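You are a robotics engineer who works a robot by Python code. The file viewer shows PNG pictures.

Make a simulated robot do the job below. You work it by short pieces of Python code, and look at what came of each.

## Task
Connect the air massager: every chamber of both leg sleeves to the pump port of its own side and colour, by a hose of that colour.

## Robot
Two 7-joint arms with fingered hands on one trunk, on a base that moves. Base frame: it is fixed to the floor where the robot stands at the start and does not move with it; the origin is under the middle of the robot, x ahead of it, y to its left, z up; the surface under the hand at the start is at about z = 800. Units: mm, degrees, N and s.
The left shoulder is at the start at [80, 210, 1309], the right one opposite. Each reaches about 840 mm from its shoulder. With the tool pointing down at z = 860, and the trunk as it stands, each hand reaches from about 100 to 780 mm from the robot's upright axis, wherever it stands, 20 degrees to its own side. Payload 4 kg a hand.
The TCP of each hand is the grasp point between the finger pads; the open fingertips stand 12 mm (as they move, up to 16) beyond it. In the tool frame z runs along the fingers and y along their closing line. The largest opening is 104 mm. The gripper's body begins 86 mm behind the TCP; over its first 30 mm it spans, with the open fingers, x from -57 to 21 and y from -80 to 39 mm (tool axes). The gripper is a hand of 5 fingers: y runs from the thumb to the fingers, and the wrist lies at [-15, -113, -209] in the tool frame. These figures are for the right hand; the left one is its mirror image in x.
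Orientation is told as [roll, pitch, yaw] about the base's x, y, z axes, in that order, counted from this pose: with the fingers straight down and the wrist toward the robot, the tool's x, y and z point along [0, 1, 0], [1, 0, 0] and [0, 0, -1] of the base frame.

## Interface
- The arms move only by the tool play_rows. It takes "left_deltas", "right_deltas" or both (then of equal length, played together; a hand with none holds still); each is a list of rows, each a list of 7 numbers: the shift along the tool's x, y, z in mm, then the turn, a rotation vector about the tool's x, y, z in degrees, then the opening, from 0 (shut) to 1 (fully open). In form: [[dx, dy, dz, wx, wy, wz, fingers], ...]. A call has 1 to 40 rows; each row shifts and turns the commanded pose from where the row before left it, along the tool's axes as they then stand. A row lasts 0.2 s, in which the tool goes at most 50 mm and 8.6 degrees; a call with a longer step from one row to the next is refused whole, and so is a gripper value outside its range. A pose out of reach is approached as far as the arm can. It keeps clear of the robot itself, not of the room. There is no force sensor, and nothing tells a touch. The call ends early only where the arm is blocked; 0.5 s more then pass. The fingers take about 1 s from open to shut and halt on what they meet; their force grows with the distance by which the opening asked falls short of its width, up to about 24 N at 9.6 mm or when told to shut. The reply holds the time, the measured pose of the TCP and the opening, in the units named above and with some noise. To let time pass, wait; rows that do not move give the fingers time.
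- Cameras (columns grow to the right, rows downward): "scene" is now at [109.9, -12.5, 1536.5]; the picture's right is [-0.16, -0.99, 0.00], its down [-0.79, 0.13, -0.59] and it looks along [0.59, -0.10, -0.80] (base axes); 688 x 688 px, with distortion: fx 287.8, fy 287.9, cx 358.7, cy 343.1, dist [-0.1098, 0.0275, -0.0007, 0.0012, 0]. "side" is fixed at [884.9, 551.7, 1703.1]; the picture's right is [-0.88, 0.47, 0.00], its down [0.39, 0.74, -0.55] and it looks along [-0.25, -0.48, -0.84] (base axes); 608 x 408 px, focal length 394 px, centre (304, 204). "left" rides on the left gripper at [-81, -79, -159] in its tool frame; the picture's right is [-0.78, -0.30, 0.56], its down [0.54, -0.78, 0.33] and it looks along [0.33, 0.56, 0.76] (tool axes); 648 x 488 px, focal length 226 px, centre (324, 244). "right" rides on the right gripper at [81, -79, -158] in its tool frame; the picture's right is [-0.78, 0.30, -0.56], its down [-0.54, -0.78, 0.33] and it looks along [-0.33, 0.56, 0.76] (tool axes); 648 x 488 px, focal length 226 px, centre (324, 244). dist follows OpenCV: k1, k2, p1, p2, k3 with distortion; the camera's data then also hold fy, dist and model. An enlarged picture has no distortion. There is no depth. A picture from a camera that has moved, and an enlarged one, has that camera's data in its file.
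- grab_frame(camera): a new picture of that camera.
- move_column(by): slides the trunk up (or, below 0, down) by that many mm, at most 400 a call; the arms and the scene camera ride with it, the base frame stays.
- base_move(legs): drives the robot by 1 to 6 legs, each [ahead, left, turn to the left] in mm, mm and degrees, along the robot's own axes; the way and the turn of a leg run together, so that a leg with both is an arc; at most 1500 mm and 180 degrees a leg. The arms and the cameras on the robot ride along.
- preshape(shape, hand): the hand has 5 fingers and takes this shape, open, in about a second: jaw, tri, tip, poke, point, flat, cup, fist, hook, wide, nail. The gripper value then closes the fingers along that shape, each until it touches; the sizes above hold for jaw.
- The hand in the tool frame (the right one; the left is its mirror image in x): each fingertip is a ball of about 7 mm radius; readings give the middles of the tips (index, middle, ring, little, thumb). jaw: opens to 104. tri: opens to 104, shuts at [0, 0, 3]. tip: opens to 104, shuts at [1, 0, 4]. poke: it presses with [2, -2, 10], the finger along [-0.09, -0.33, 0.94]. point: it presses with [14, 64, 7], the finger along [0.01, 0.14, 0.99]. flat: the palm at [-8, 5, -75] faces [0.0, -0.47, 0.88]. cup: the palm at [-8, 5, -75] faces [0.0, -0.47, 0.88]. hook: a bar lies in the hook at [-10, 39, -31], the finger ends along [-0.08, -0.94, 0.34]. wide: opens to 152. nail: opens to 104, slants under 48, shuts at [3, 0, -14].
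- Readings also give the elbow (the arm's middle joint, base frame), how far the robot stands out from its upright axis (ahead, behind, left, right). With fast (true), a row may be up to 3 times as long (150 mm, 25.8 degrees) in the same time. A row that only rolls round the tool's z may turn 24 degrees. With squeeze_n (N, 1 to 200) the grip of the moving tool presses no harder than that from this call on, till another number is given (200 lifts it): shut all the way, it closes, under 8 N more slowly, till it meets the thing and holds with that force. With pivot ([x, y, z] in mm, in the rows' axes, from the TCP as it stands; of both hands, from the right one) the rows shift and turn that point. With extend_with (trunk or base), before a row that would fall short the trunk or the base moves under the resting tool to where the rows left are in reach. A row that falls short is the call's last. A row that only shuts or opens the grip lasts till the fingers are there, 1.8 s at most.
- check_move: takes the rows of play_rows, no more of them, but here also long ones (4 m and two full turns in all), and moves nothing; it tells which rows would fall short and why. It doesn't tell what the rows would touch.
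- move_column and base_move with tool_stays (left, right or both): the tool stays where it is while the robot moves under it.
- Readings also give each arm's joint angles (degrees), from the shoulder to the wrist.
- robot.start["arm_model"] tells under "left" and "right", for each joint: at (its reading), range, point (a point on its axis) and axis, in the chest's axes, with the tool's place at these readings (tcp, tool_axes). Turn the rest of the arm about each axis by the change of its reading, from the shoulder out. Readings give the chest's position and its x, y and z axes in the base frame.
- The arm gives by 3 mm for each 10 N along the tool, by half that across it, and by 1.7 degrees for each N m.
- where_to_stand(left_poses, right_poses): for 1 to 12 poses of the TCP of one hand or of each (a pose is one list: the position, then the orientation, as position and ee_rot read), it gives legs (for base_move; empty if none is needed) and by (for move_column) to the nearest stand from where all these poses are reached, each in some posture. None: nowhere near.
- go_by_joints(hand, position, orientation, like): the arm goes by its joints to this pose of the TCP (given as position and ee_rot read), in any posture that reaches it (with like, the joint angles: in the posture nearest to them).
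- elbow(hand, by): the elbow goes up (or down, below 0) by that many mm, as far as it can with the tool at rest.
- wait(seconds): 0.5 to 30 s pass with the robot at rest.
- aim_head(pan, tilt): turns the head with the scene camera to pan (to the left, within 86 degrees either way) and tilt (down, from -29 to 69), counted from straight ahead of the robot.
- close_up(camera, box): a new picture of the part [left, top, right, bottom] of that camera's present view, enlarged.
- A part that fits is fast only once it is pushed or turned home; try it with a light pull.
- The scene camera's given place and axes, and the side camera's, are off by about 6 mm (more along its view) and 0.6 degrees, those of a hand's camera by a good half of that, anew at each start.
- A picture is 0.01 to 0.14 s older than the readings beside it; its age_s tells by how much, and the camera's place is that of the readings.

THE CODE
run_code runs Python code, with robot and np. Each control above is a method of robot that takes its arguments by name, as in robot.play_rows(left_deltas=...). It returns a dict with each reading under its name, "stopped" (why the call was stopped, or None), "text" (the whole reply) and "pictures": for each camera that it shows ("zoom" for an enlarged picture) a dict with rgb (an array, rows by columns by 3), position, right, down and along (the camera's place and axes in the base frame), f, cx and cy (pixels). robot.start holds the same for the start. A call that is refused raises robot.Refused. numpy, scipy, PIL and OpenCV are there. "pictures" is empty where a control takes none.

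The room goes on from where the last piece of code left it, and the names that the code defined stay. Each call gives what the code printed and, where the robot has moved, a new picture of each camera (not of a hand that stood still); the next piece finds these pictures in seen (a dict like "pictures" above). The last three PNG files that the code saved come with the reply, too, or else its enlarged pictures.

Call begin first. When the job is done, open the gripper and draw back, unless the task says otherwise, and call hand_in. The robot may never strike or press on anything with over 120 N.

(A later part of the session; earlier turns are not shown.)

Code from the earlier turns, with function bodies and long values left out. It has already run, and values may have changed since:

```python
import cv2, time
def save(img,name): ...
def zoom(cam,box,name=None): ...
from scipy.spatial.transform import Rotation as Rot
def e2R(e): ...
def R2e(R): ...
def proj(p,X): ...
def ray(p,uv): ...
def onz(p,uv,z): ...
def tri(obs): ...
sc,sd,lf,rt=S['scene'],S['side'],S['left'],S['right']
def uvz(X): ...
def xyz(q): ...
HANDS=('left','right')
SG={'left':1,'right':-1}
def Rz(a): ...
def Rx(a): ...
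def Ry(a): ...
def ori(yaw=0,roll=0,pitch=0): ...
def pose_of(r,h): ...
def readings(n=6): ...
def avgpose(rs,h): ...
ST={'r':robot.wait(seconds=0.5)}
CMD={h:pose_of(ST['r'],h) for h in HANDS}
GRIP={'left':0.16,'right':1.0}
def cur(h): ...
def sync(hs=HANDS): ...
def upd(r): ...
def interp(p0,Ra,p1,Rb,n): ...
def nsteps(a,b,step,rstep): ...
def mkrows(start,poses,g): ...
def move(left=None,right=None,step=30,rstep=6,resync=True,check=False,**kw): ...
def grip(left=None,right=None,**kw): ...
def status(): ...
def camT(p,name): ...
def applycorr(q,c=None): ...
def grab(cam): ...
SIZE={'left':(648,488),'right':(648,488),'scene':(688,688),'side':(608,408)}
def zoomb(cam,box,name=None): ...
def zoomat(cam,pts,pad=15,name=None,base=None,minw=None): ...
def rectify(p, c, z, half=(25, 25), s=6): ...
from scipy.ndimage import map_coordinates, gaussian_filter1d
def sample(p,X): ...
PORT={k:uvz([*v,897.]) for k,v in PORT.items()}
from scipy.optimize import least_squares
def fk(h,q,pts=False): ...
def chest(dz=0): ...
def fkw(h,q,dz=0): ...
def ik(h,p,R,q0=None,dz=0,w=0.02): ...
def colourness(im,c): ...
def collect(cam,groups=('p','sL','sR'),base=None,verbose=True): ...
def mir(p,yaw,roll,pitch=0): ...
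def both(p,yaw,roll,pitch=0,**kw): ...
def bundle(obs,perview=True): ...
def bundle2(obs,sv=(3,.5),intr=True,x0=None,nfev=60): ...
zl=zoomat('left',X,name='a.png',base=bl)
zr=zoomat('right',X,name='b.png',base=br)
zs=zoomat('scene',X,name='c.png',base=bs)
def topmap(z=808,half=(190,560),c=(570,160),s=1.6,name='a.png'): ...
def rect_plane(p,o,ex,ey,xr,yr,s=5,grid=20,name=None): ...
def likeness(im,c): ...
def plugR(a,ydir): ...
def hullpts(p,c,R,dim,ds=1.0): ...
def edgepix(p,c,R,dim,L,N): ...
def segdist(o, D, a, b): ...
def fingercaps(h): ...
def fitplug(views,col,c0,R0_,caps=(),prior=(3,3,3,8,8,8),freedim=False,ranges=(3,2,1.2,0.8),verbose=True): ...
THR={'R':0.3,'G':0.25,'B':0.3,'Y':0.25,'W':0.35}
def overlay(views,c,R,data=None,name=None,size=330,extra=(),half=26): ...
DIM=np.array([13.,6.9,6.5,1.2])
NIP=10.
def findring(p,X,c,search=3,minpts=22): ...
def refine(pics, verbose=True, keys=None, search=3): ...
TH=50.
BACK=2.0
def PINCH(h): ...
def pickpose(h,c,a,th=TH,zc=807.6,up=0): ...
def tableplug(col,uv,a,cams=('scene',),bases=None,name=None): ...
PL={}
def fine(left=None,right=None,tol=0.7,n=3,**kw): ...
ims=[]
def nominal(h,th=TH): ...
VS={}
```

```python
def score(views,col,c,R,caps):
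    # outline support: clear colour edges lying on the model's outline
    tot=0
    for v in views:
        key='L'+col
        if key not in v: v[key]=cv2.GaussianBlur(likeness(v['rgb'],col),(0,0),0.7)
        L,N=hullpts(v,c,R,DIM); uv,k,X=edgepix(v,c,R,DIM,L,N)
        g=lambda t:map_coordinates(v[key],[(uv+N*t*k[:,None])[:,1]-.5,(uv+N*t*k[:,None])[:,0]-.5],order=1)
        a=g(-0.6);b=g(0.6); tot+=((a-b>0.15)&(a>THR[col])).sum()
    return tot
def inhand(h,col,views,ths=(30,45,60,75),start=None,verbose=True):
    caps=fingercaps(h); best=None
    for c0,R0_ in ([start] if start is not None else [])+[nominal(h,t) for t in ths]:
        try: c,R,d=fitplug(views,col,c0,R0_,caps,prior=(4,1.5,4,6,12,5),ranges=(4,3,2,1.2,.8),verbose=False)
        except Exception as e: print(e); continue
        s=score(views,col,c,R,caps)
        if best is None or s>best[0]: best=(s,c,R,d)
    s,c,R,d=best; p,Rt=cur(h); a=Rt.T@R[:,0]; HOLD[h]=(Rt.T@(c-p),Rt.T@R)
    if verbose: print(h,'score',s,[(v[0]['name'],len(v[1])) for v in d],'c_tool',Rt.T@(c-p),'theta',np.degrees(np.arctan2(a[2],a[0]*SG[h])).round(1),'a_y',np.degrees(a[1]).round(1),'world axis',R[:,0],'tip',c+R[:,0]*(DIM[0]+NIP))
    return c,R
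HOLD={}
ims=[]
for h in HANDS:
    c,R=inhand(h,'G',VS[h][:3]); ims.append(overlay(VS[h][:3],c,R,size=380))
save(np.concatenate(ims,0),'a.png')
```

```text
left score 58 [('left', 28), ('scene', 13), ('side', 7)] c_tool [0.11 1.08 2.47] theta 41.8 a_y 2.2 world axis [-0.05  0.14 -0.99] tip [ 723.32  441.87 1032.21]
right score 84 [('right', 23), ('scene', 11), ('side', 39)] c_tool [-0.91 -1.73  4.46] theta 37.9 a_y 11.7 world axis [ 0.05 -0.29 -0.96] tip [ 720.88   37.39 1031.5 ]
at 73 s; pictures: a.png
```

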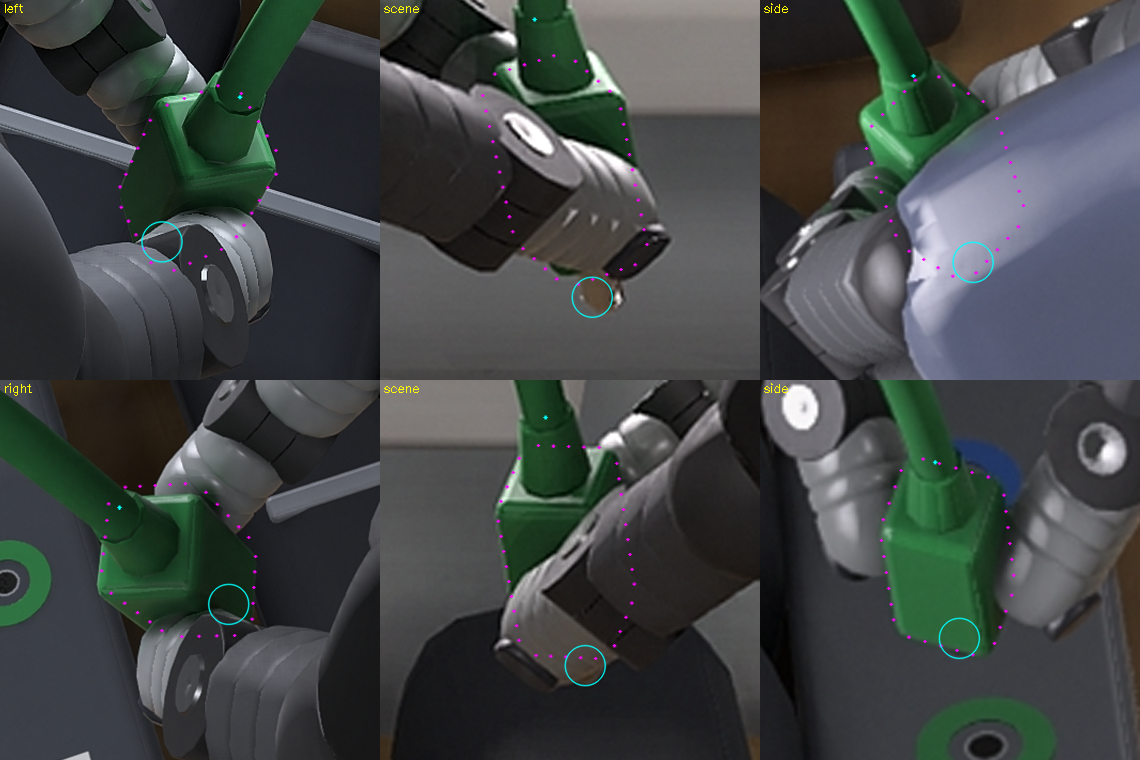

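```python
CONE=np.array([4.6,3.8])
def conepix(p,c,R,cone,Ts,Ss):
    q=c+np.outer(-(13+10*Ts),R[:,0]); n=np.cross(R[:,0],q-p['position']); n/=np.linalg.norm(n,axis=1)[:,None]; n*=Ss[:,None]
    X=q+n*(cone[0]+(cone[1]-cone[0])*Ts)[:,None]; uv=proj(p,X); d=proj(p,X+n*0.1)-uv
    e=proj(p,X+R[:,0]*0.1)-uv; N=np.stack([e[:,1],-e[:,0]],1); N/=np.linalg.norm(N,axis=1)[:,None]; N*=np.sign((N*d).sum(1))[:,None]
    return uv,(d*N).sum(1)*10,X,N
TS=np.tile(np.linspace(.1,.85,8),2); SS=np.repeat([1.,-1.],8)
def edgesearch(Lk,uv,N,k,rg,col):
    tt=np.arange(-rg-.6,rg+.61,0.1); Pp=uv[:,None,:]+N[:,None,:]*(tt[None,:,None]*k[:,None,None])-0.5
    pr=map_coordinates(Lk,[Pp[...,1],Pp[...,0]],order=1,cval=np.nan); ok=~np.isnan(pr).any(1); pr=np.nan_to_num(pr)
    g=-gaussian_filter1d(pr,2,axis=1,order=1,mode='nearest')*np.exp(-0.5*(tt/(rg*1.2))**2); j=g[:,5:-5].argmax(1)+5; ii=np.arange(len(uv))
    inn=pr[ii,j-5]; out=pr[ii,j+5]
    return uv+N*(tt[j]*k)[:,None], ok&(inn-out>0.12)&(inn>THR[col])&(out<0.65*inn+0.0)
def hidden(v,uv,X,caps,col,m=0.3):
    D_=v['along']+np.outer((uv[:,0]-v['cx'])/v['f'],v['right'])+np.outer((uv[:,1]-v['cy'])/v['f'],v['down']); D_/=np.linalg.norm(D_,axis=1)[:,None]
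    dep=np.linalg.norm(X-v['position'],axis=1); bad=np.zeros(len(uv),bool)
    for a,b,r in caps:
        d,dd=segdist(v['position'],D_,a,b); bad|=(d<r+m)&((dd<dep+2)|(r<5))
    return bad
def fitplug(views,col,c0,R0_,caps=(),prior=(3,3,3,8,8,8),freedim=False,ranges=(3,2,1.2,0.8),verbose=True,tips=None):
    x=np.zeros(12)
    for v in views:
        if 'L'+col not in v: v['L'+col]=cv2.GaussianBlur(likeness(v['rgb'],col),(0,0),0.7)
    def un(x): return c0+R0_@x[:3], R0_@Rot.from_rotvec(np.radians(x[3:6])).as_matrix(), DIM+x[6:10], CONE+x[10:]
    nx=12 if freedim else 6
    for rg in ranges:
        c,R,dim,cone=un(x); data=[]
        for v in views:
            L,N=hullpts(v,c,R,dim); uv,k,X=edgepix(v,c,R,dim,L,N); E,ok=edgesearch(v['L'+col],uv,N,k,rg,col)
            ok&=~hidden(v,uv,X,list(caps)+[(c-R[:,0]*14,c-R[:,0]*24,4.7),(c-R[:,0]*24,c-R[:,0]*50,4.0)],col)
            u2,k2,X2,N2=conepix(v,c,R,cone,TS,SS); E2,ok2=edgesearch(v['L'+col],u2,N2,k2,rg,col); ok2&=~hidden(v,u2,X2,caps,col)
            hl=cv2.convexHull(uv.astype(np.float32)); ok2&=np.array([cv2.pointPolygonTest(hl,(float(a),float(b)),True)<-0.7*kk for (a,b),kk in zip(u2,k2)])
            data.append((v,L[ok],N[ok],E[ok],TS[ok2],SS[ok2],N2[ok2],E2[ok2]))
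        def f(y,split=False):
            y=np.r_[y,np.zeros(12-len(y))]; c,R,dim,cone=un(y); res=[]
            for v,L,N,E,T2,S2,N2,E2 in data:
                r1=r2=np.zeros(0)
                if len(L): uv,k,_=edgepix(v,c,R,dim,L,N); r1=((uv-E)*N).sum(1)/k
                if len(T2): uv,k,_,_=conepix(v,c,R,cone,T2,S2); r2=((uv-E2)*N2).sum(1)/k
                res.append(np.r_[r1,r2])
            if split: return res
            ex=[]
            for v,u in (tips or []):
                X=c+R[:,0]*(dim[0]+NIP-2.75); ex+=list(np.tile((proj(v,X)-u)*((X-v['position'])@v['along'])/v['f']/0.3,8))
            return np.r_[np.concatenate(res)/0.25,ex,y[:6]/np.array(prior),y[6:]]
        x[:nx]=least_squares(f,x[:nx],loss='cauchy',f_scale=max(1,rg)).x
    c,R,dim,cone=un(x); res=f(x,True); inl=[(v['name'],int((np.abs(r)<.35).sum()),len(r)) for v,r in zip(views,res)]
    if verbose: print('fit',col,'c',c,'axis',R[:,0],inl,(dim,cone) if freedim else '')
    return c,R,inl
def inhand(h,col,views,ths=(30,45,60),start=None,verbose=True,tips=None):
    caps=fingercaps(h); best=None
    for c0,R0_ in ([start] if start is not None else [])+[nominal(h,t) for t in ths]:
        c,R,d=fitplug(views,col,c0,R0_,caps,prior=(4,1.5,4,6,12,6),ranges=(4,3,2,1.2,.8,.8),verbose=False,tips=tips); s=sum(a[1] for a in d)
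        if best is None or s>best[0]: best=(s,c,R,d)
    s,c,R,d=best; p,Rt=cur(h); a=Rt.T@R[:,0]; HOLD[h]=(Rt.T@(c-p),Rt.T@R)
    if verbose: print(h,d,'c_tool',Rt.T@(c-p),'theta',np.degrees(np.arctan2(a[2],a[0]*SG[h])).round(1),'a_y',np.degrees(a[1]).round(1),'axis',R[:,0],'tip',c+R[:,0]*(DIM[0]+NIP))
    return c,R
def held(h):
    p,Rt=cur(h); return p+Rt@HOLD[h][0],Rt@HOLD[h][1]
zl2,zr2,zs2=[refine([z],verbose=False)[0] for z in (zl,zr,zs)]
fitplug([zl2,zr2],'B',np.array([525.2,323.1,806.]),plugR([.11,1,0],[1,0,0]),freedim=True)
b1=grab('scene'); b2=grab('side')
print('sill corner',uvz(tri([(sc,(402,251)),(sd,(149,126))])[0]))
tl=((720,440,930),ori(10,-40)); tr=((899,200,950),ori(-45,38))
print(move(left=(cur('left')[0]+[0,50,0],cur('left')[1]),right=((899,200,1000),tr[1]),check=True)['text'])
```

```text
fit B c [525.3  322.98 806.21] axis [ 0.1   0.99 -0.03] [('left', 79, 79), ('right', 85, 85)] (array([13.01,  6.94,  6.5 ,  1.22]), array([4.63, 3.59]))
sill corner [948.59  -0.22 943.81]
every row is in reach
left fingertips at the last pose, as now bent (base frame): [[849.0, 242.0, 1057.0], [822.0, 282.0, 1099.0], [816.0, 300.0, 1093.0], [812.0, 311.0, 1089.0], [826.0, 236.0, 1057.0]]
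right fingertips at the last pose, as now bent (base frame): [[922.0, -95.0, 999.0], [877.0, -106.0, 1041.0], [860.0, -112.0, 1037.0], [848.0, -117.0, 1033.0], [906.0, -77.0, 994.0]]
at 73 s; pictures: scene, side
```

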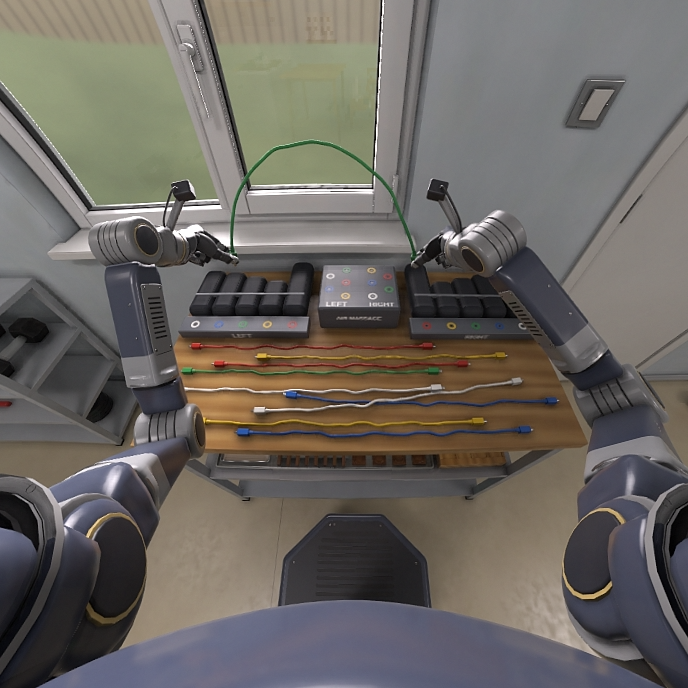

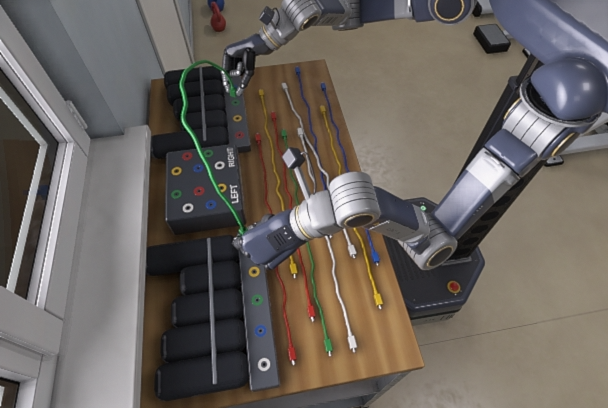

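```python
CONE=np.array([4.65,3.6]); DIM=np.array([13.,6.95,6.5,1.2])
def wristdist(h,p,R,du=0,dv=0,dz=0):
    c,_=chest(); sh=np.array([89+78+du,167+dv+210*SG[h],1189+dz]); w=np.array(p)+R@np.array([15*SG[h],-113,-209]); return np.linalg.norm(w-sh)
print(fkw('right',[0,60,0,2,0,0,0])[2][5]-fkw('right',[0,60,0,2,0,0,0])[2][1], np.linalg.norm(fkw('right',[0,60,0,2,0,0,0])[2][5]-fkw('right',[0,60,0,2,0,0,0])[2][1]))
for k in ['pLG','pLW','pLR','pLB','pLY']:
    for yaw in (-30,-45,-60):
        print(k,yaw,[round(wristdist('right',PORT[k]+[0,0,16],ori(yaw,40),du,dv,dz)) for du,dv,dz in ((0,0,0),(20,0,0),(20,120,0),(20,120,-60),(20,200,-60))])
for k in ['sLG','sLW','sLR']:
    print(k,[round(wristdist('left',PORT[k]+[0,0,16],ori(45,-40),du,dv,dz)) for du,dv,dz in ((0,0,0),(20,0,0),(20,120,0),(20,120,-60),(20,200,-60))])
print('chamber tops',tri([(grab('scene'),(301,277)),(grab('side'),(190,250))]))
```

```text
[ 523.9    -0.13 -290.91] 599.2537694291954
pLG -30 [603, 585, 561, 549, 547]
pLG -45 [607, 589, 556, 544, 535]
pLG -60 [626, 609, 566, 555, 539]
pLW -30 [592, 574, 540, 528, 519]
pLW -45 [600, 583, 539, 527, 511]
pLW -60 [623, 607, 554, 543, 519]
pLR -30 [551, 533, 507, 494, 492]
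pLR -45 [557, 539, 502, 489, 479]
pLR -60 [578, 561, 514, 501, 484]
pLB -30 [542, 525, 487, 474, 464]
pLB -45 [552, 536, 487, 474, 456]
pLB -60 [577, 561, 504, 491, 465]
pLY -30 [500, 482, 453, 439, 437]
pLY -45 [507, 490, 450, 435, 424]
pLY -60 [530, 514, 463, 449, 429]
sLG [446, 429, 408, 383, 389]
sLW [506, 491, 435, 413, 390]
sLR [426, 408, 428, 404, 436]
chamber tops (array([878.13, 343.01, 865.95]), [np.float64(10.188172002420014), np.float64(10.188172002419977)])
at 73 s; pictures: none, as the robot has not moved
```

```python
def basepose():
    x,y,hd=ST['r']['robot x, y, heading']; q=uvz([x,y,0]); return q[0],q[1],hd+18
def base_to(u,v,**kw):
    u0,v0,hd=basepose(); d=Rz(-hd)@np.array([u-u0,v-v0,0])
    r=upd(robot.base_move(legs=[[float(d[0]),float(d[1]),float(-hd)]],**kw)); sync(); print('base',np.round(basepose(),1))
base_to(102,287)
move(left=((730,470,1020),ori(10,-40)),right=((890,200,1000),ori(-45,38)),step=20)
fine(left=((720,440,935),ori(10,-40)),right=((899,200,935),ori(-45,38)),step=15,n=1); status()
def look(h,cams,extra=None,verbose=True):
    c,R=held(h) if h in HOLD else nominal(h); vs=[]
    for cm in cams:
        b=grab(cm); W,H=SIZE[cm]; uv=proj(b,c)
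        if (c-b['position'])@b['along']<30 or not(10<uv[0]<W-10 and 10<uv[1]<H-10): print(cm,'does not see it'); continue
        pics=[zoomat(cm,c+R[:,0]*8,base=b)]
        ks=[k for k in PORT if (PORT[k]-b['position'])@b['along']>50 and 10<proj(b,PORT[k])[0]<W-10 and 10<proj(b,PORT[k])[1]<H-10 and np.linalg.norm(PORT[k]-c)<(260 if cm in HANDS else 330)]
        if ks: pics.append(zoomat(cm,[PORT[k] for k in ks],pad=14,base=b))
        vs.append(refine(pics,verbose=verbose)[0])
    return vs
vs=look('right',('right','left','scene','side'))
c,R=inhand('right','G',vs,start=held('right')); overlay(vs,c,R,name='a.png',size=380)
```

```text
base [103.1 293.1  -0.3]
off target left [-1.83 -2.5   1.8 ] 0.1
[]
off target right [-2.31 -2.42  2.5 ] 0.4
[]
left [721.16 439.57 934.3 ] rpy [-40.    0.1  10. ] w 13.8 q [19.1, 33.4, -13.6, 85.6, 35.7, -72.9, 23.6] elbow [323.27 551.28 929.2 ]
right [900.39 200.24 933.3 ] rpy [ 37.9  -0.1 -45.2] w 8.8 q [6.2, 70.4, -63.0, 38.5, 22.9, -49.4, 98.4] elbow [ 457.81   28.15 1078.9 ]
chest [ 107.49  291.8  1188.5 ] t 79.3
refine right [-1.31 -0.26  0.57  0.03 -0.02  0.04] 4 rms 0.14
refine left [ 0.11  0.26  0.79 -0.02 -0.03 -0.03] 14 rms 0.2
refine scene [-0.18 -0.19  0.11 -0.01 -0.03 -0.  ] 20 rms 0.81
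refine side [ 0.02  0.02 -0.08 -0.   -0.01 -0.  ] 14 rms 0.35
right [('right', 25, 29), ('left', 41, 46), ('scene', 12, 13), ('side', 31, 35)] c_tool [-0.41 -1.46  6.1 ] theta 36.2 a_y 9.6 axis [-0.07 -0.31 -0.95] tip [900.12 196.55 906.43]
at 81 s; pictures: scene, right, left, side, a.png
```

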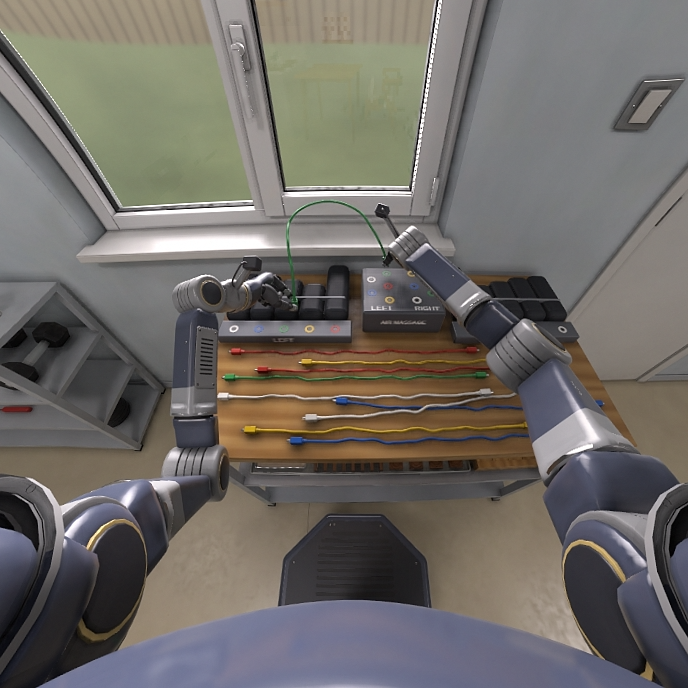

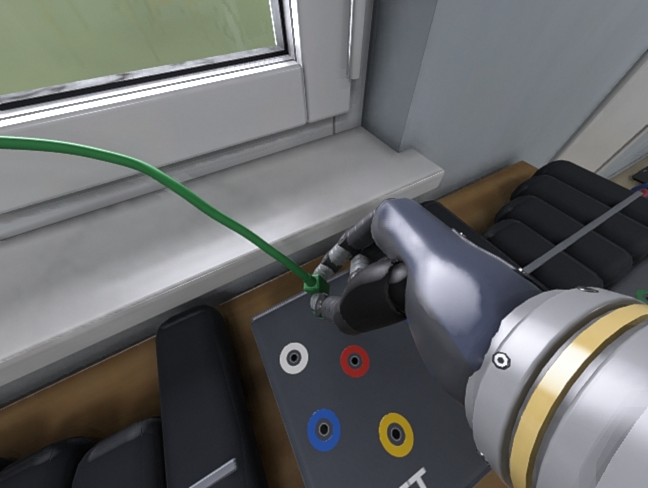

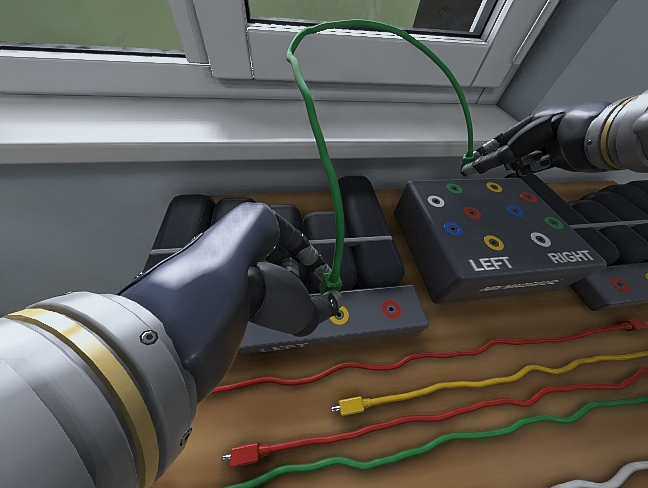

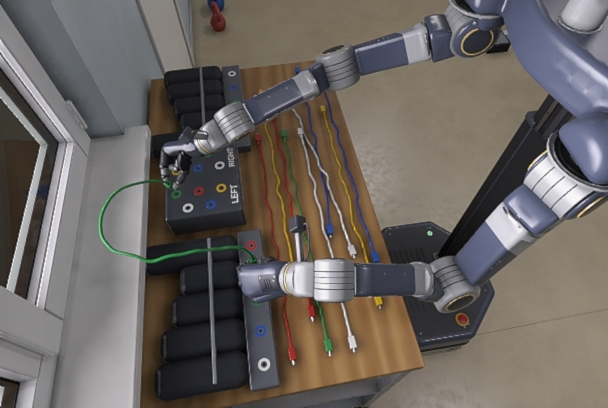

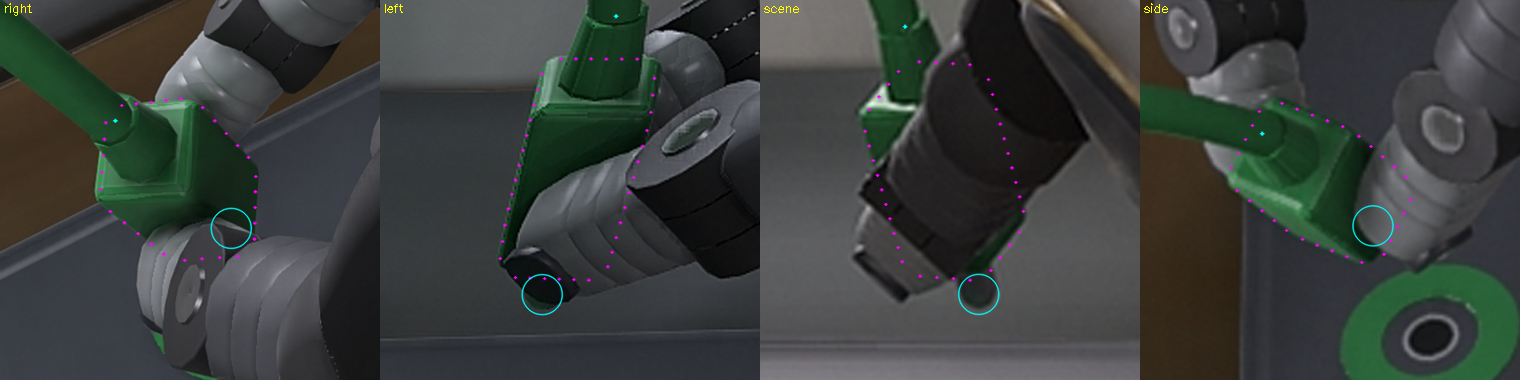

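```python
def upright(h,frac=1.0,yaw=0):
    # hand orientation that takes the plug's axis toward straight down
    p,Rt=cur(h); a=held(h)[1][:,0]; ax=np.cross(a,[0,0,-1.]); an=np.arcsin(np.linalg.norm(ax)); ax/=np.linalg.norm(ax)
    return Rz(yaw)@Rot.from_rotvec(ax*an*frac).as_matrix()@Rt
def tip_tool(h): return HOLD[h][0]+HOLD[h][1][:,0]*(DIM[0]+NIP)
def pose_tip(h,X,R): return np.array(X,float)-R@tip_tool(h),R
Rn=upright('right',0.8); print(R2e(Rn))
fine(right=pose_tip('right',PORT['pLG']+[0,0,12],Rn),step=5,rstep=3,n=1)
vs=look('right',('right','left','scene','side'))
c,R=inhand('right','G',vs,start=held('right'),ths=()); overlay(vs,c,R,name='a.png',size=380)
p,Rt=cur('right')
zk=zoomat('left',p+Rt@[-30,0,-30],name='b.png'); zk2=zoomat('scene',p+Rt@[-30,0,-30],name='c.png')
```

```text
[ 50.57   7.71 -44.35]
refine right [-0.71 -0.66 -0.36  0.03 -0.    0.08] 4 rms 0.31
refine left [ 0.09  0.29  0.78 -0.01 -0.03 -0.03] 14 rms 0.31
refine scene [-0.22 -0.24  0.21 -0.   -0.02 -0.01] 18 rms 0.65
refine side [ 0.01  0.01 -0.01 -0.   -0.01 -0.  ] 15 rms 0.51
right [('right', 18, 26), ('left', 47, 51), ('scene', 15, 20), ('side', 35, 37)] c_tool [-0.84 -0.78  5.73] theta 37.0 a_y 11.2 axis [ 0.01 -0.07 -1.  ] tip [899.93 200.42 898.72]
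at 83 s; pictures: scene, right, side, a.png, b.png, c.png
```

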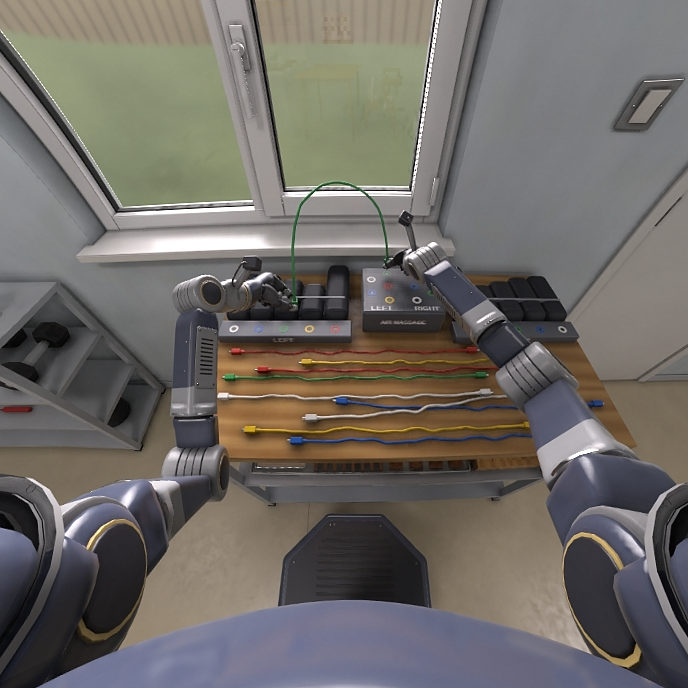

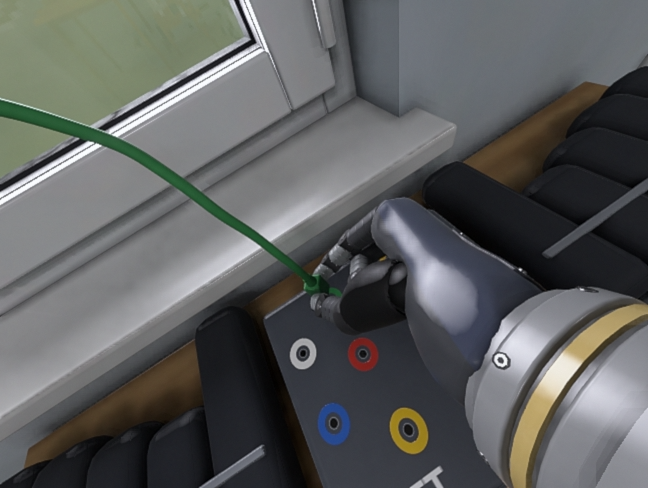

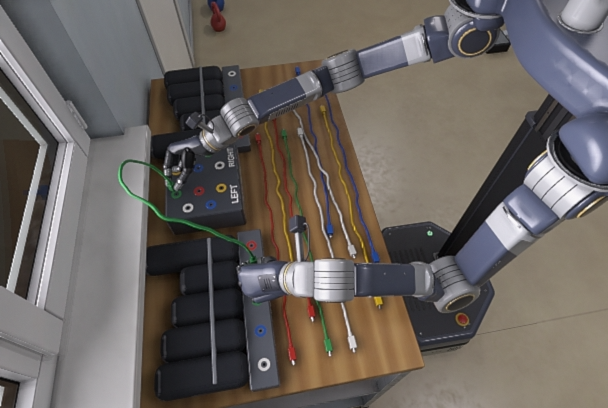

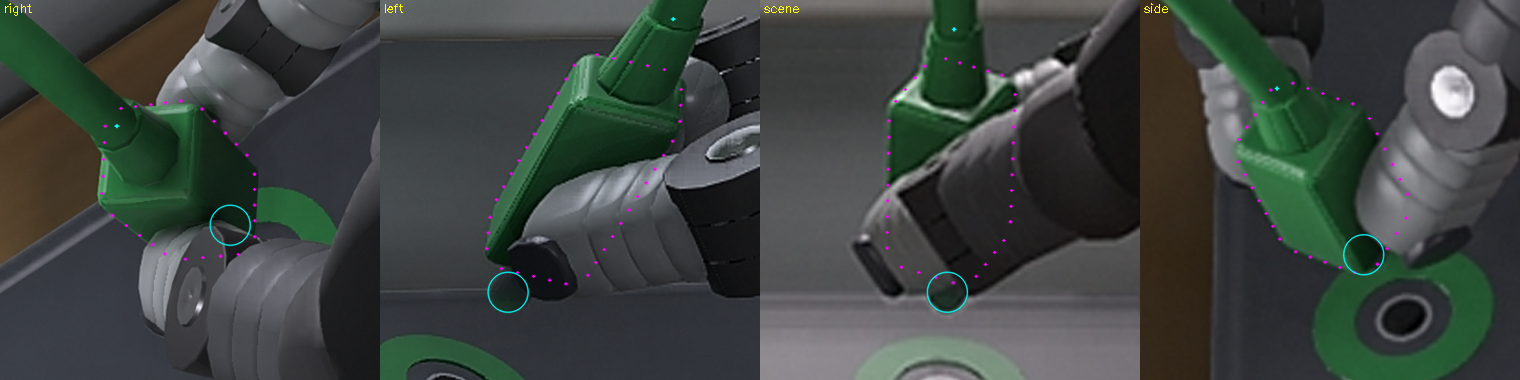

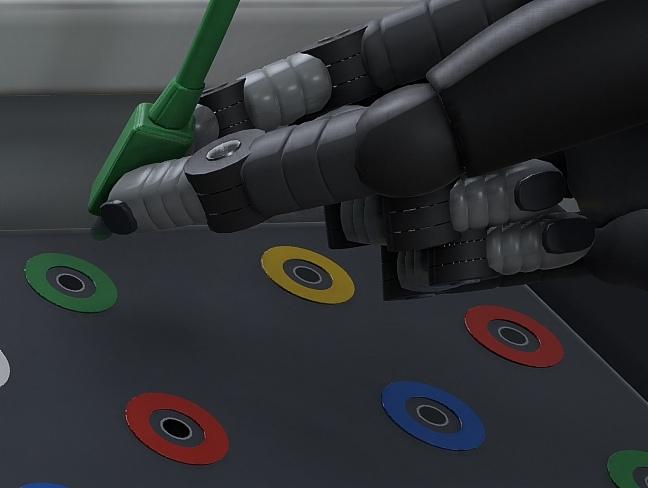

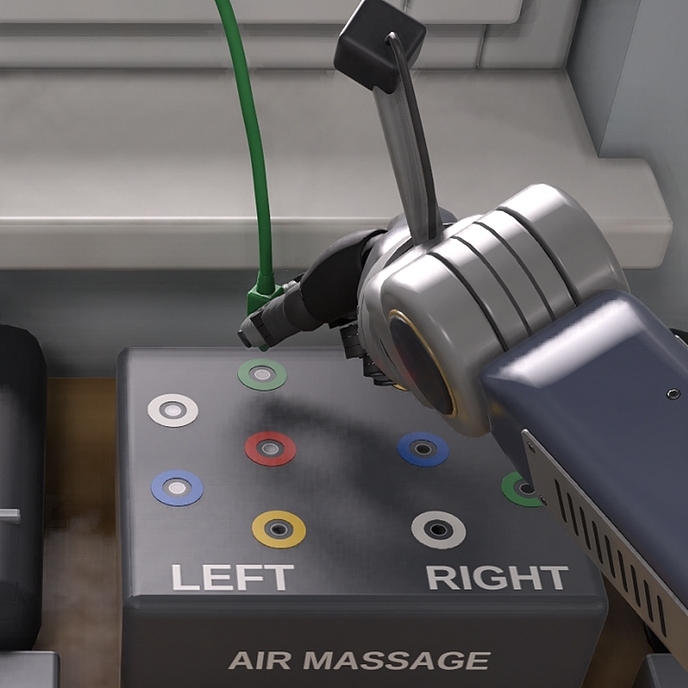

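```python
for a,b in [((386,298),(375,383)),((329,246),(345,355))]:
    X,e=tri([(zk,a),(zk2,b)]); print(X,e,Rt.T@(X-p))
for z in (890,895,900,905,910):
    print(z,Rt.T@(onz(zk,(386,298),z)-p),Rt.T@(onz(zk,(430,295),z)-p),Rt.T@(onz(zk2,(385,385),z)-p))
print(ST['r']['right_fingertips'],[ (p+Rt@np.array(f)).round() for f in ST['r']['right_fingertips']])
```

```text
[858.01 150.56 912.31] [np.float64(0.04973651077739943), np.float64(0.04973651077772592)] [-49.13   6.76 -39.89]
[869.41 164.77 919.69] [np.float64(0.006300322761478974), np.float64(0.0063003227611544985)] [-32.18   3.89 -30.35]
890 [-66.45  52.33 -35.92] [-71.5   62.71 -44.45] [-56.47  36.1  -20.04]
895 [-62.56  42.14 -36.81] [-67.5   52.28 -45.15] [-55.39  30.   -25.29]
900 [-58.68  31.95 -37.7 ] [-63.5   41.85 -45.85] [-54.31  23.9  -30.53]
905 [-54.79  21.75 -38.59] [-59.5   31.43 -46.55] [-53.23  17.8  -35.78]
910 [-50.91  11.56 -39.48] [-55.5   21.   -47.24] [-52.16  11.7  -41.03]
[[0.8, 8.8, 3.2], [-8.4, -2.0, -59.2], [-25.2, -3.7, -65.2], [-37.3, -5.3, -71.3], [-6.1, -13.7, 2.5]] [array([906., 194., 923.]), array([864., 160., 957.]), array([851., 151., 948.]), array([841., 144., 943.]), array([886., 207., 922.])]
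at 83 s; pictures: none, as the robot has not moved
```

```python
def tipw(h):
    c,R=held(h); return c+R[:,0]*(DIM[0]+NIP)
def nudge(h,d,step=3,**kw):
    return move(**{h:(CMD[h][0]+np.array(d,float),CMD[h][1])},step=step,resync=False,**kw)
def turn_about(h,X,Rnew,rstep=2.5):
    p,R=CMD[h]; loc=R.T@(X-p); n=nsteps((p,R),(p,Rnew),1,rstep)
    path=[(X-Q@loc,Q) for _,Q in interp(p,R,p,Rnew,n)]
    upd(robot.play_rows(**{h+'_deltas':mkrows(CMD[h],path,GRIP[h])})); CMD[h]=path[-1]
def measure(h,col,cams=None,name='a.png',ths=(),port=None,verbose=False,size=330):
    vs=look(h,cams or (h,'left' if h=='right' else 'right','scene','side'),verbose=verbose)
    c,R=inhand(h,col,vs,start=held(h) if h in HOLD else None,ths=ths); LAST['vs']=vs
    im=overlay(vs,c,R,name=name,size=size,extra=[PORT[port]] if port else [])
    if port: print('   tip-port',tipw(h)-PORT[port],'tilt',np.degrees(np.arccos(-R[2,0])).round(1),'cmd-cur',CMD[h][0]-cur(h)[0])
    return im
LAST={}
h='right'; k='pLG'
nudge(h,PORT[k]+[0,0,3]-tipw(h)); i1=measure(h,'G',port=k)
save(i1,'a.png')
```

```text
right [('right', 18, 23), ('left', 46, 48), ('scene', 15, 18), ('side', 29, 33)] c_tool [-1.38 -1.01  5.02] theta 37.1 a_y 12.3 axis [ 0.02 -0.08 -1.  ] tip [898.7  199.52 885.91]
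   tip-port [-0.21 -0.46  1.14] tilt 4.9 cmd-cur [-0.2  -0.38  1.95]
at 84 s; pictures: scene, right, side, a.png
```

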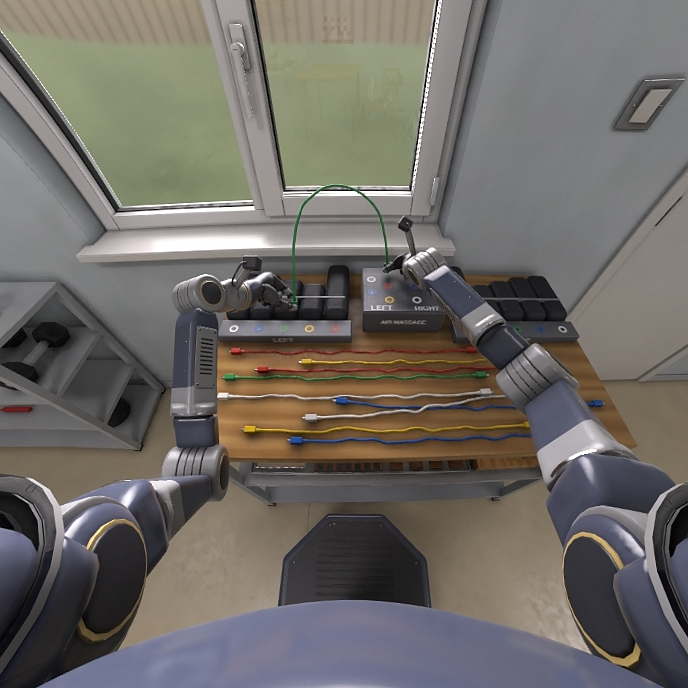

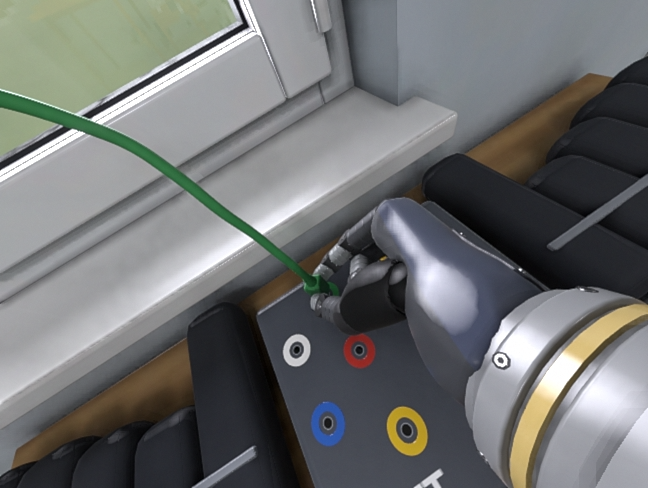

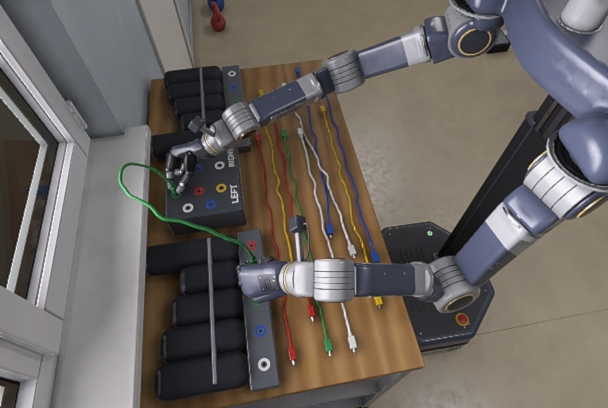

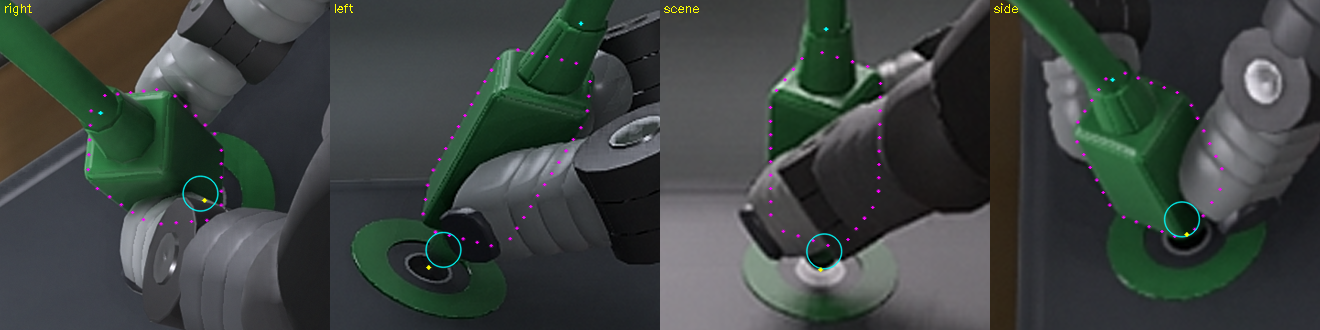

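```python
nudge(h,[0.2,0.3,-8],step=2); i1=measure(h,'G',port=k); print(cur(h)[0])
```

```text
right [('right', 9, 21), ('left', 34, 42), ('scene', 13, 17), ('side', 26, 35)] c_tool [-1.54 -3.37  4.91] theta 44.9 a_y 23.1 axis [ 0.26 -0.12 -0.96] tip [900.65 199.35 881.39]
   tip-port [ 1.74 -0.63 -3.38] tilt 16.6 cmd-cur [ 1.65  0.66 -0.35]
[895.53 197.4  907.2 ]
at 87 s; pictures: scene, right, side, a.png
```

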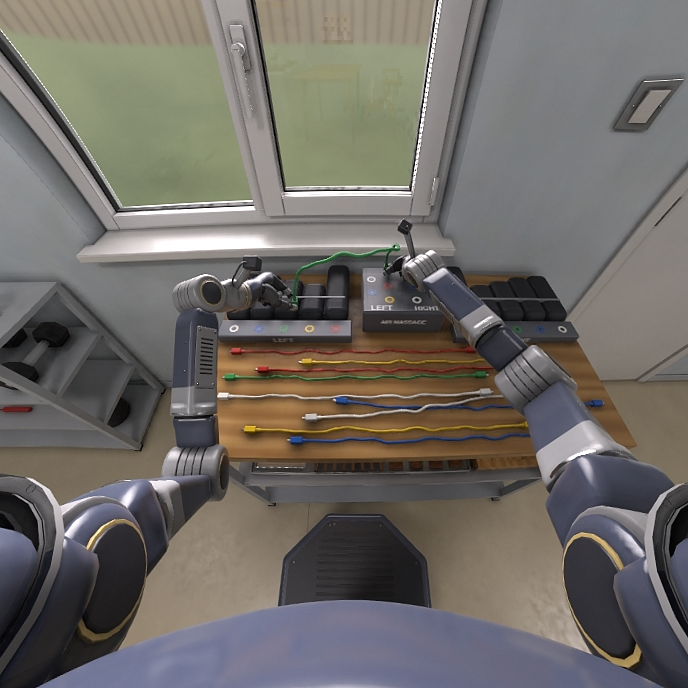

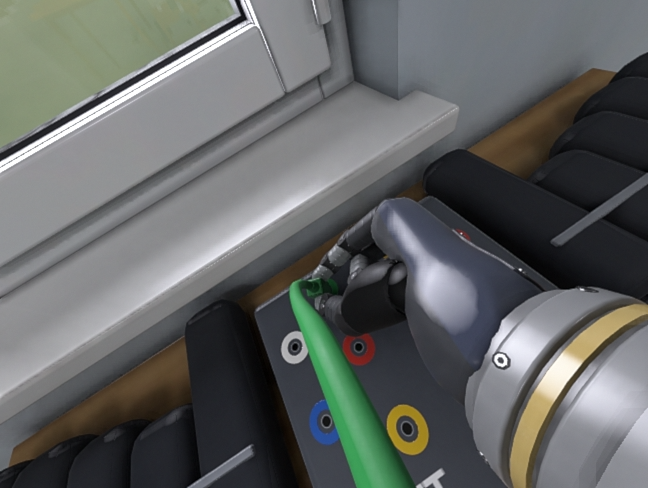

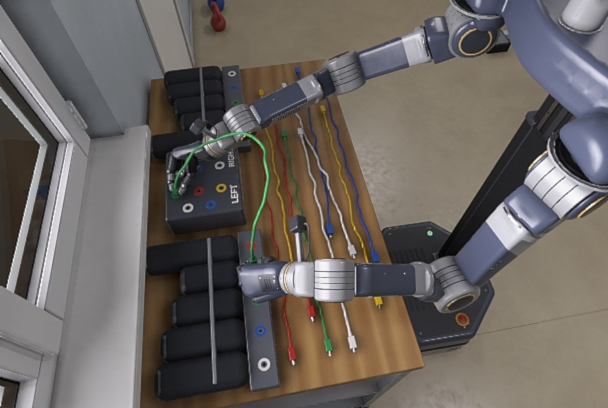

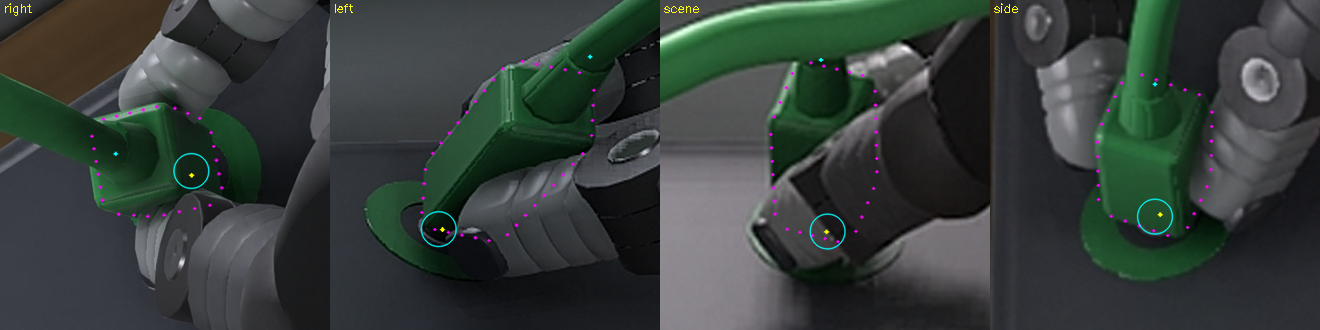

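```python
vs=LAST['vs']
c,R=held(h)
for i in range(2): c,R,d=fitplug(vs,'G',c,R,fingercaps(h),prior=(4,4,4,15,15,15),ranges=(3,2,1.2,.8,.8))
p,Rt=cur(h); HOLD[h]=(Rt.T@(c-p),Rt.T@R); print(HOLD[h],tipw(h)-PORT[k],ST['r']['right_fingertips'],ST['r']['right_width'])
im=overlay(vs,c,R,size=500,extra=[PORT[k]]); save(np.concatenate([im[:,:1000],im[:,1000:]],0),'a.png')
```

```text
fit G c [894.72 202.17 903.42] axis [ 0.26 -0.12 -0.96] [('right', 9, 21), ('left', 34, 42), ('scene', 13, 17), ('side', 27, 35)] 
fit G c [894.74 202.17 903.39] axis [ 0.26 -0.12 -0.96] [('right', 9, 21), ('left', 34, 43), ('scene', 12, 17), ('side', 27, 35)] 
(array([-1.56, -3.33,  4.93]), array([[-0.65,  0.55, -0.53],
       [ 0.41,  0.84,  0.37],
       [ 0.65,  0.02, -0.76]])) [ 1.82 -0.67 -3.4 ] [[1.3, 8.0, 3.6], [-8.4, -2.0, -59.2], [-25.2, -3.7, -65.2], [-37.3, -5.3, -71.3], [-8.1, -13.0, 1.6]] 9.7
at 87 s; pictures: a.png
```

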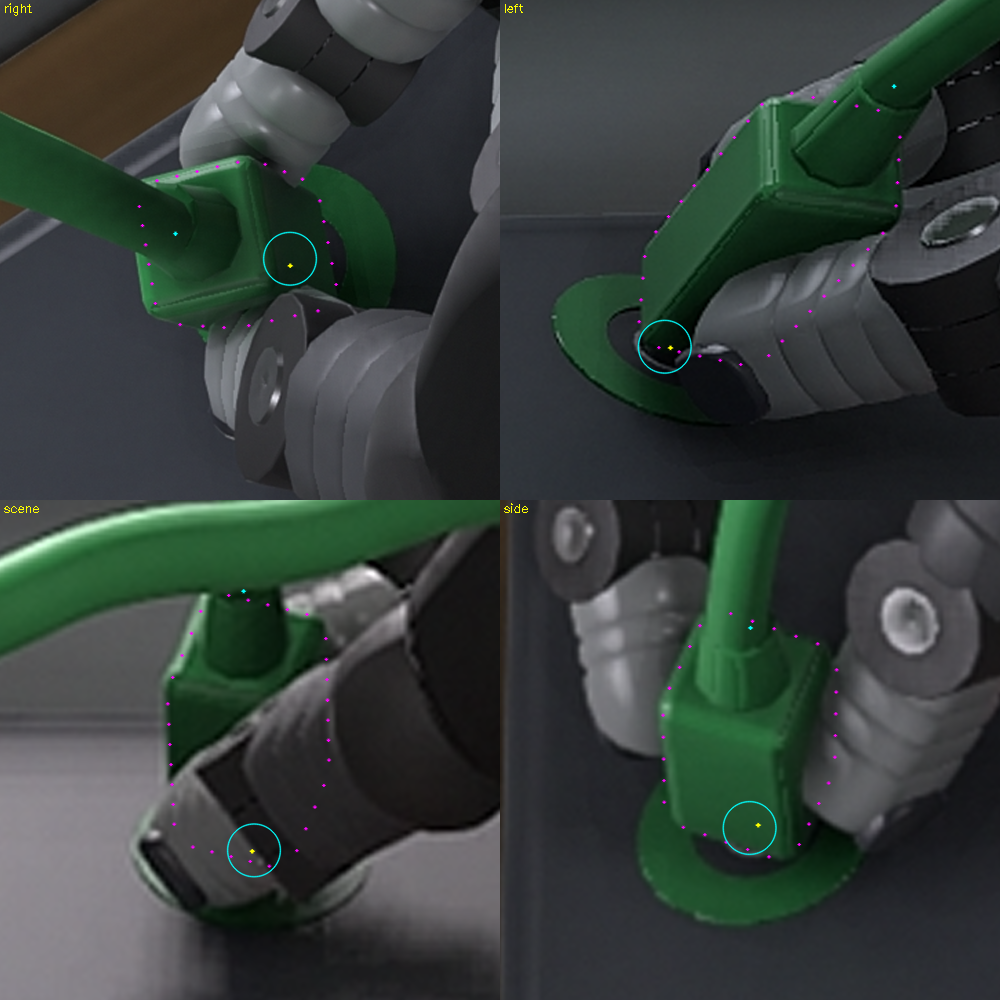

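```python
nudge(h,[4.0,-2,-1],step=1.2); i1=measure(h,'G',port=k); print(cur(h)[0],ST['r']['right_fingertips'])
```

```text
right [('right', 23, 26), ('left', 42, 45), ('scene', 18, 21), ('side', 31, 35)] c_tool [ 0.31 -1.21  5.29] theta 35.9 a_y 6.0 axis [-0.07 -0.02 -1.  ] tip [900.18 199.2  880.45]
   tip-port [ 1.27 -0.77 -4.32] tilt 4.1 cmd-cur [ 1.2   0.69 -0.45]
[899.98 195.37 906.3 ] [[1.3, 8.0, 3.6], [-8.4, -2.0, -59.2], [-25.2, -3.7, -65.2], [-37.3, -5.3, -71.3], [-2.7, -14.3, 3.6]]
at 89 s; pictures: scene, right, side, a.png
```

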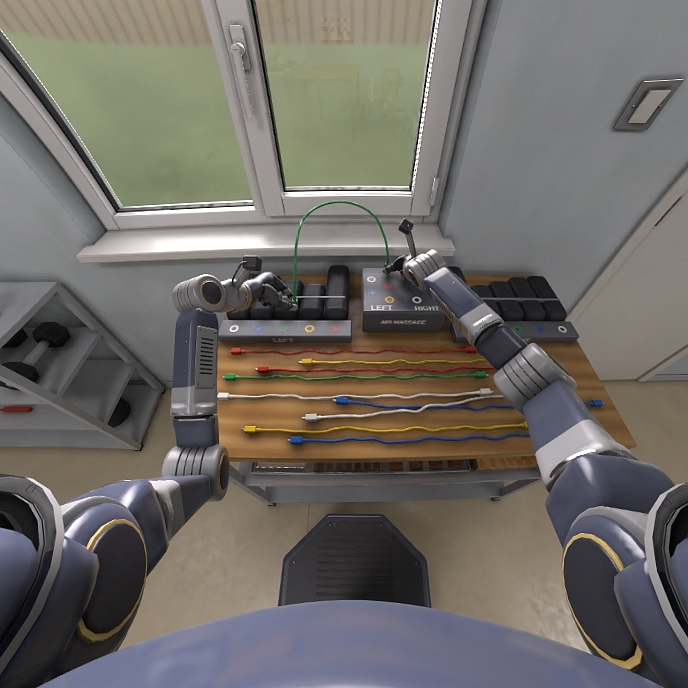

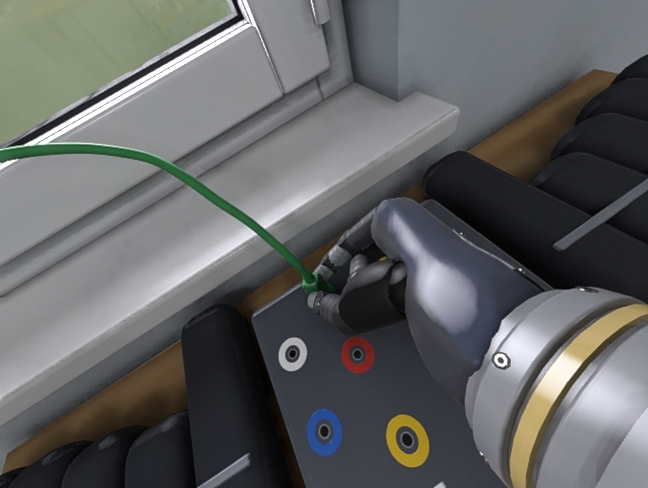

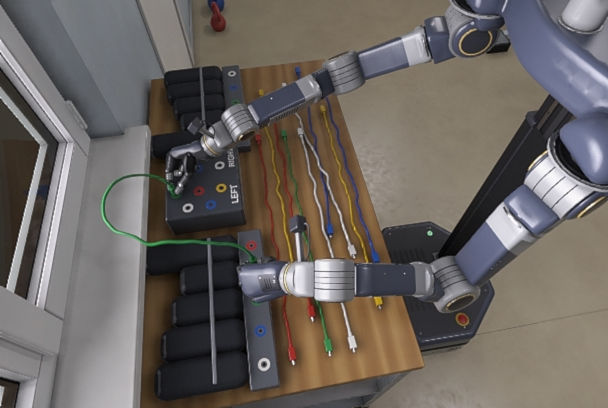

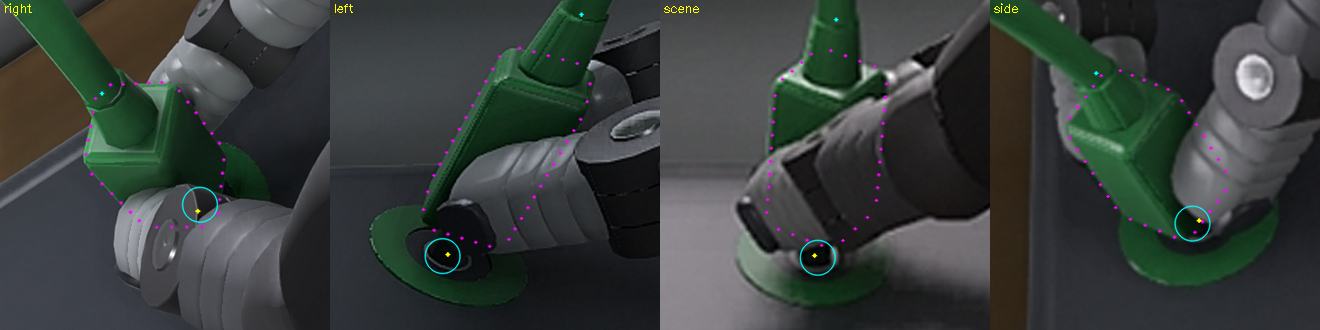

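```python
nudge(h,[-1.5,0.3,-5],step=1.2); i1=measure(h,'G',port=k); print(cur(h)[0],ST['r']['right_fingertips'])
p,Rt=cur('right'); zk=zoomat('left',p+Rt@[-20,0,-20],name='b.png')
```

```text
right [('right', 17, 24), ('left', 46, 51), ('scene', 19, 24), ('side', 32, 36)] c_tool [ 1.84 -1.71  3.74] theta 37.6 a_y 7.4 axis [-0.03 -0.01 -1.  ] tip [899.78 199.67 879.72]
   tip-port [ 0.87 -0.31 -5.05] tilt 1.8 cmd-cur [ 0.78  0.6  -2.55]
[898.9  195.76 903.4 ] [[2.0, 8.3, 2.6], [-8.4, -2.0, -59.2], [-25.2, -3.7, -65.2], [-37.3, -5.3, -71.3], [-4.1, -13.4, 2.0]]
at 91 s; pictures: scene, side, a.png, b.png
```

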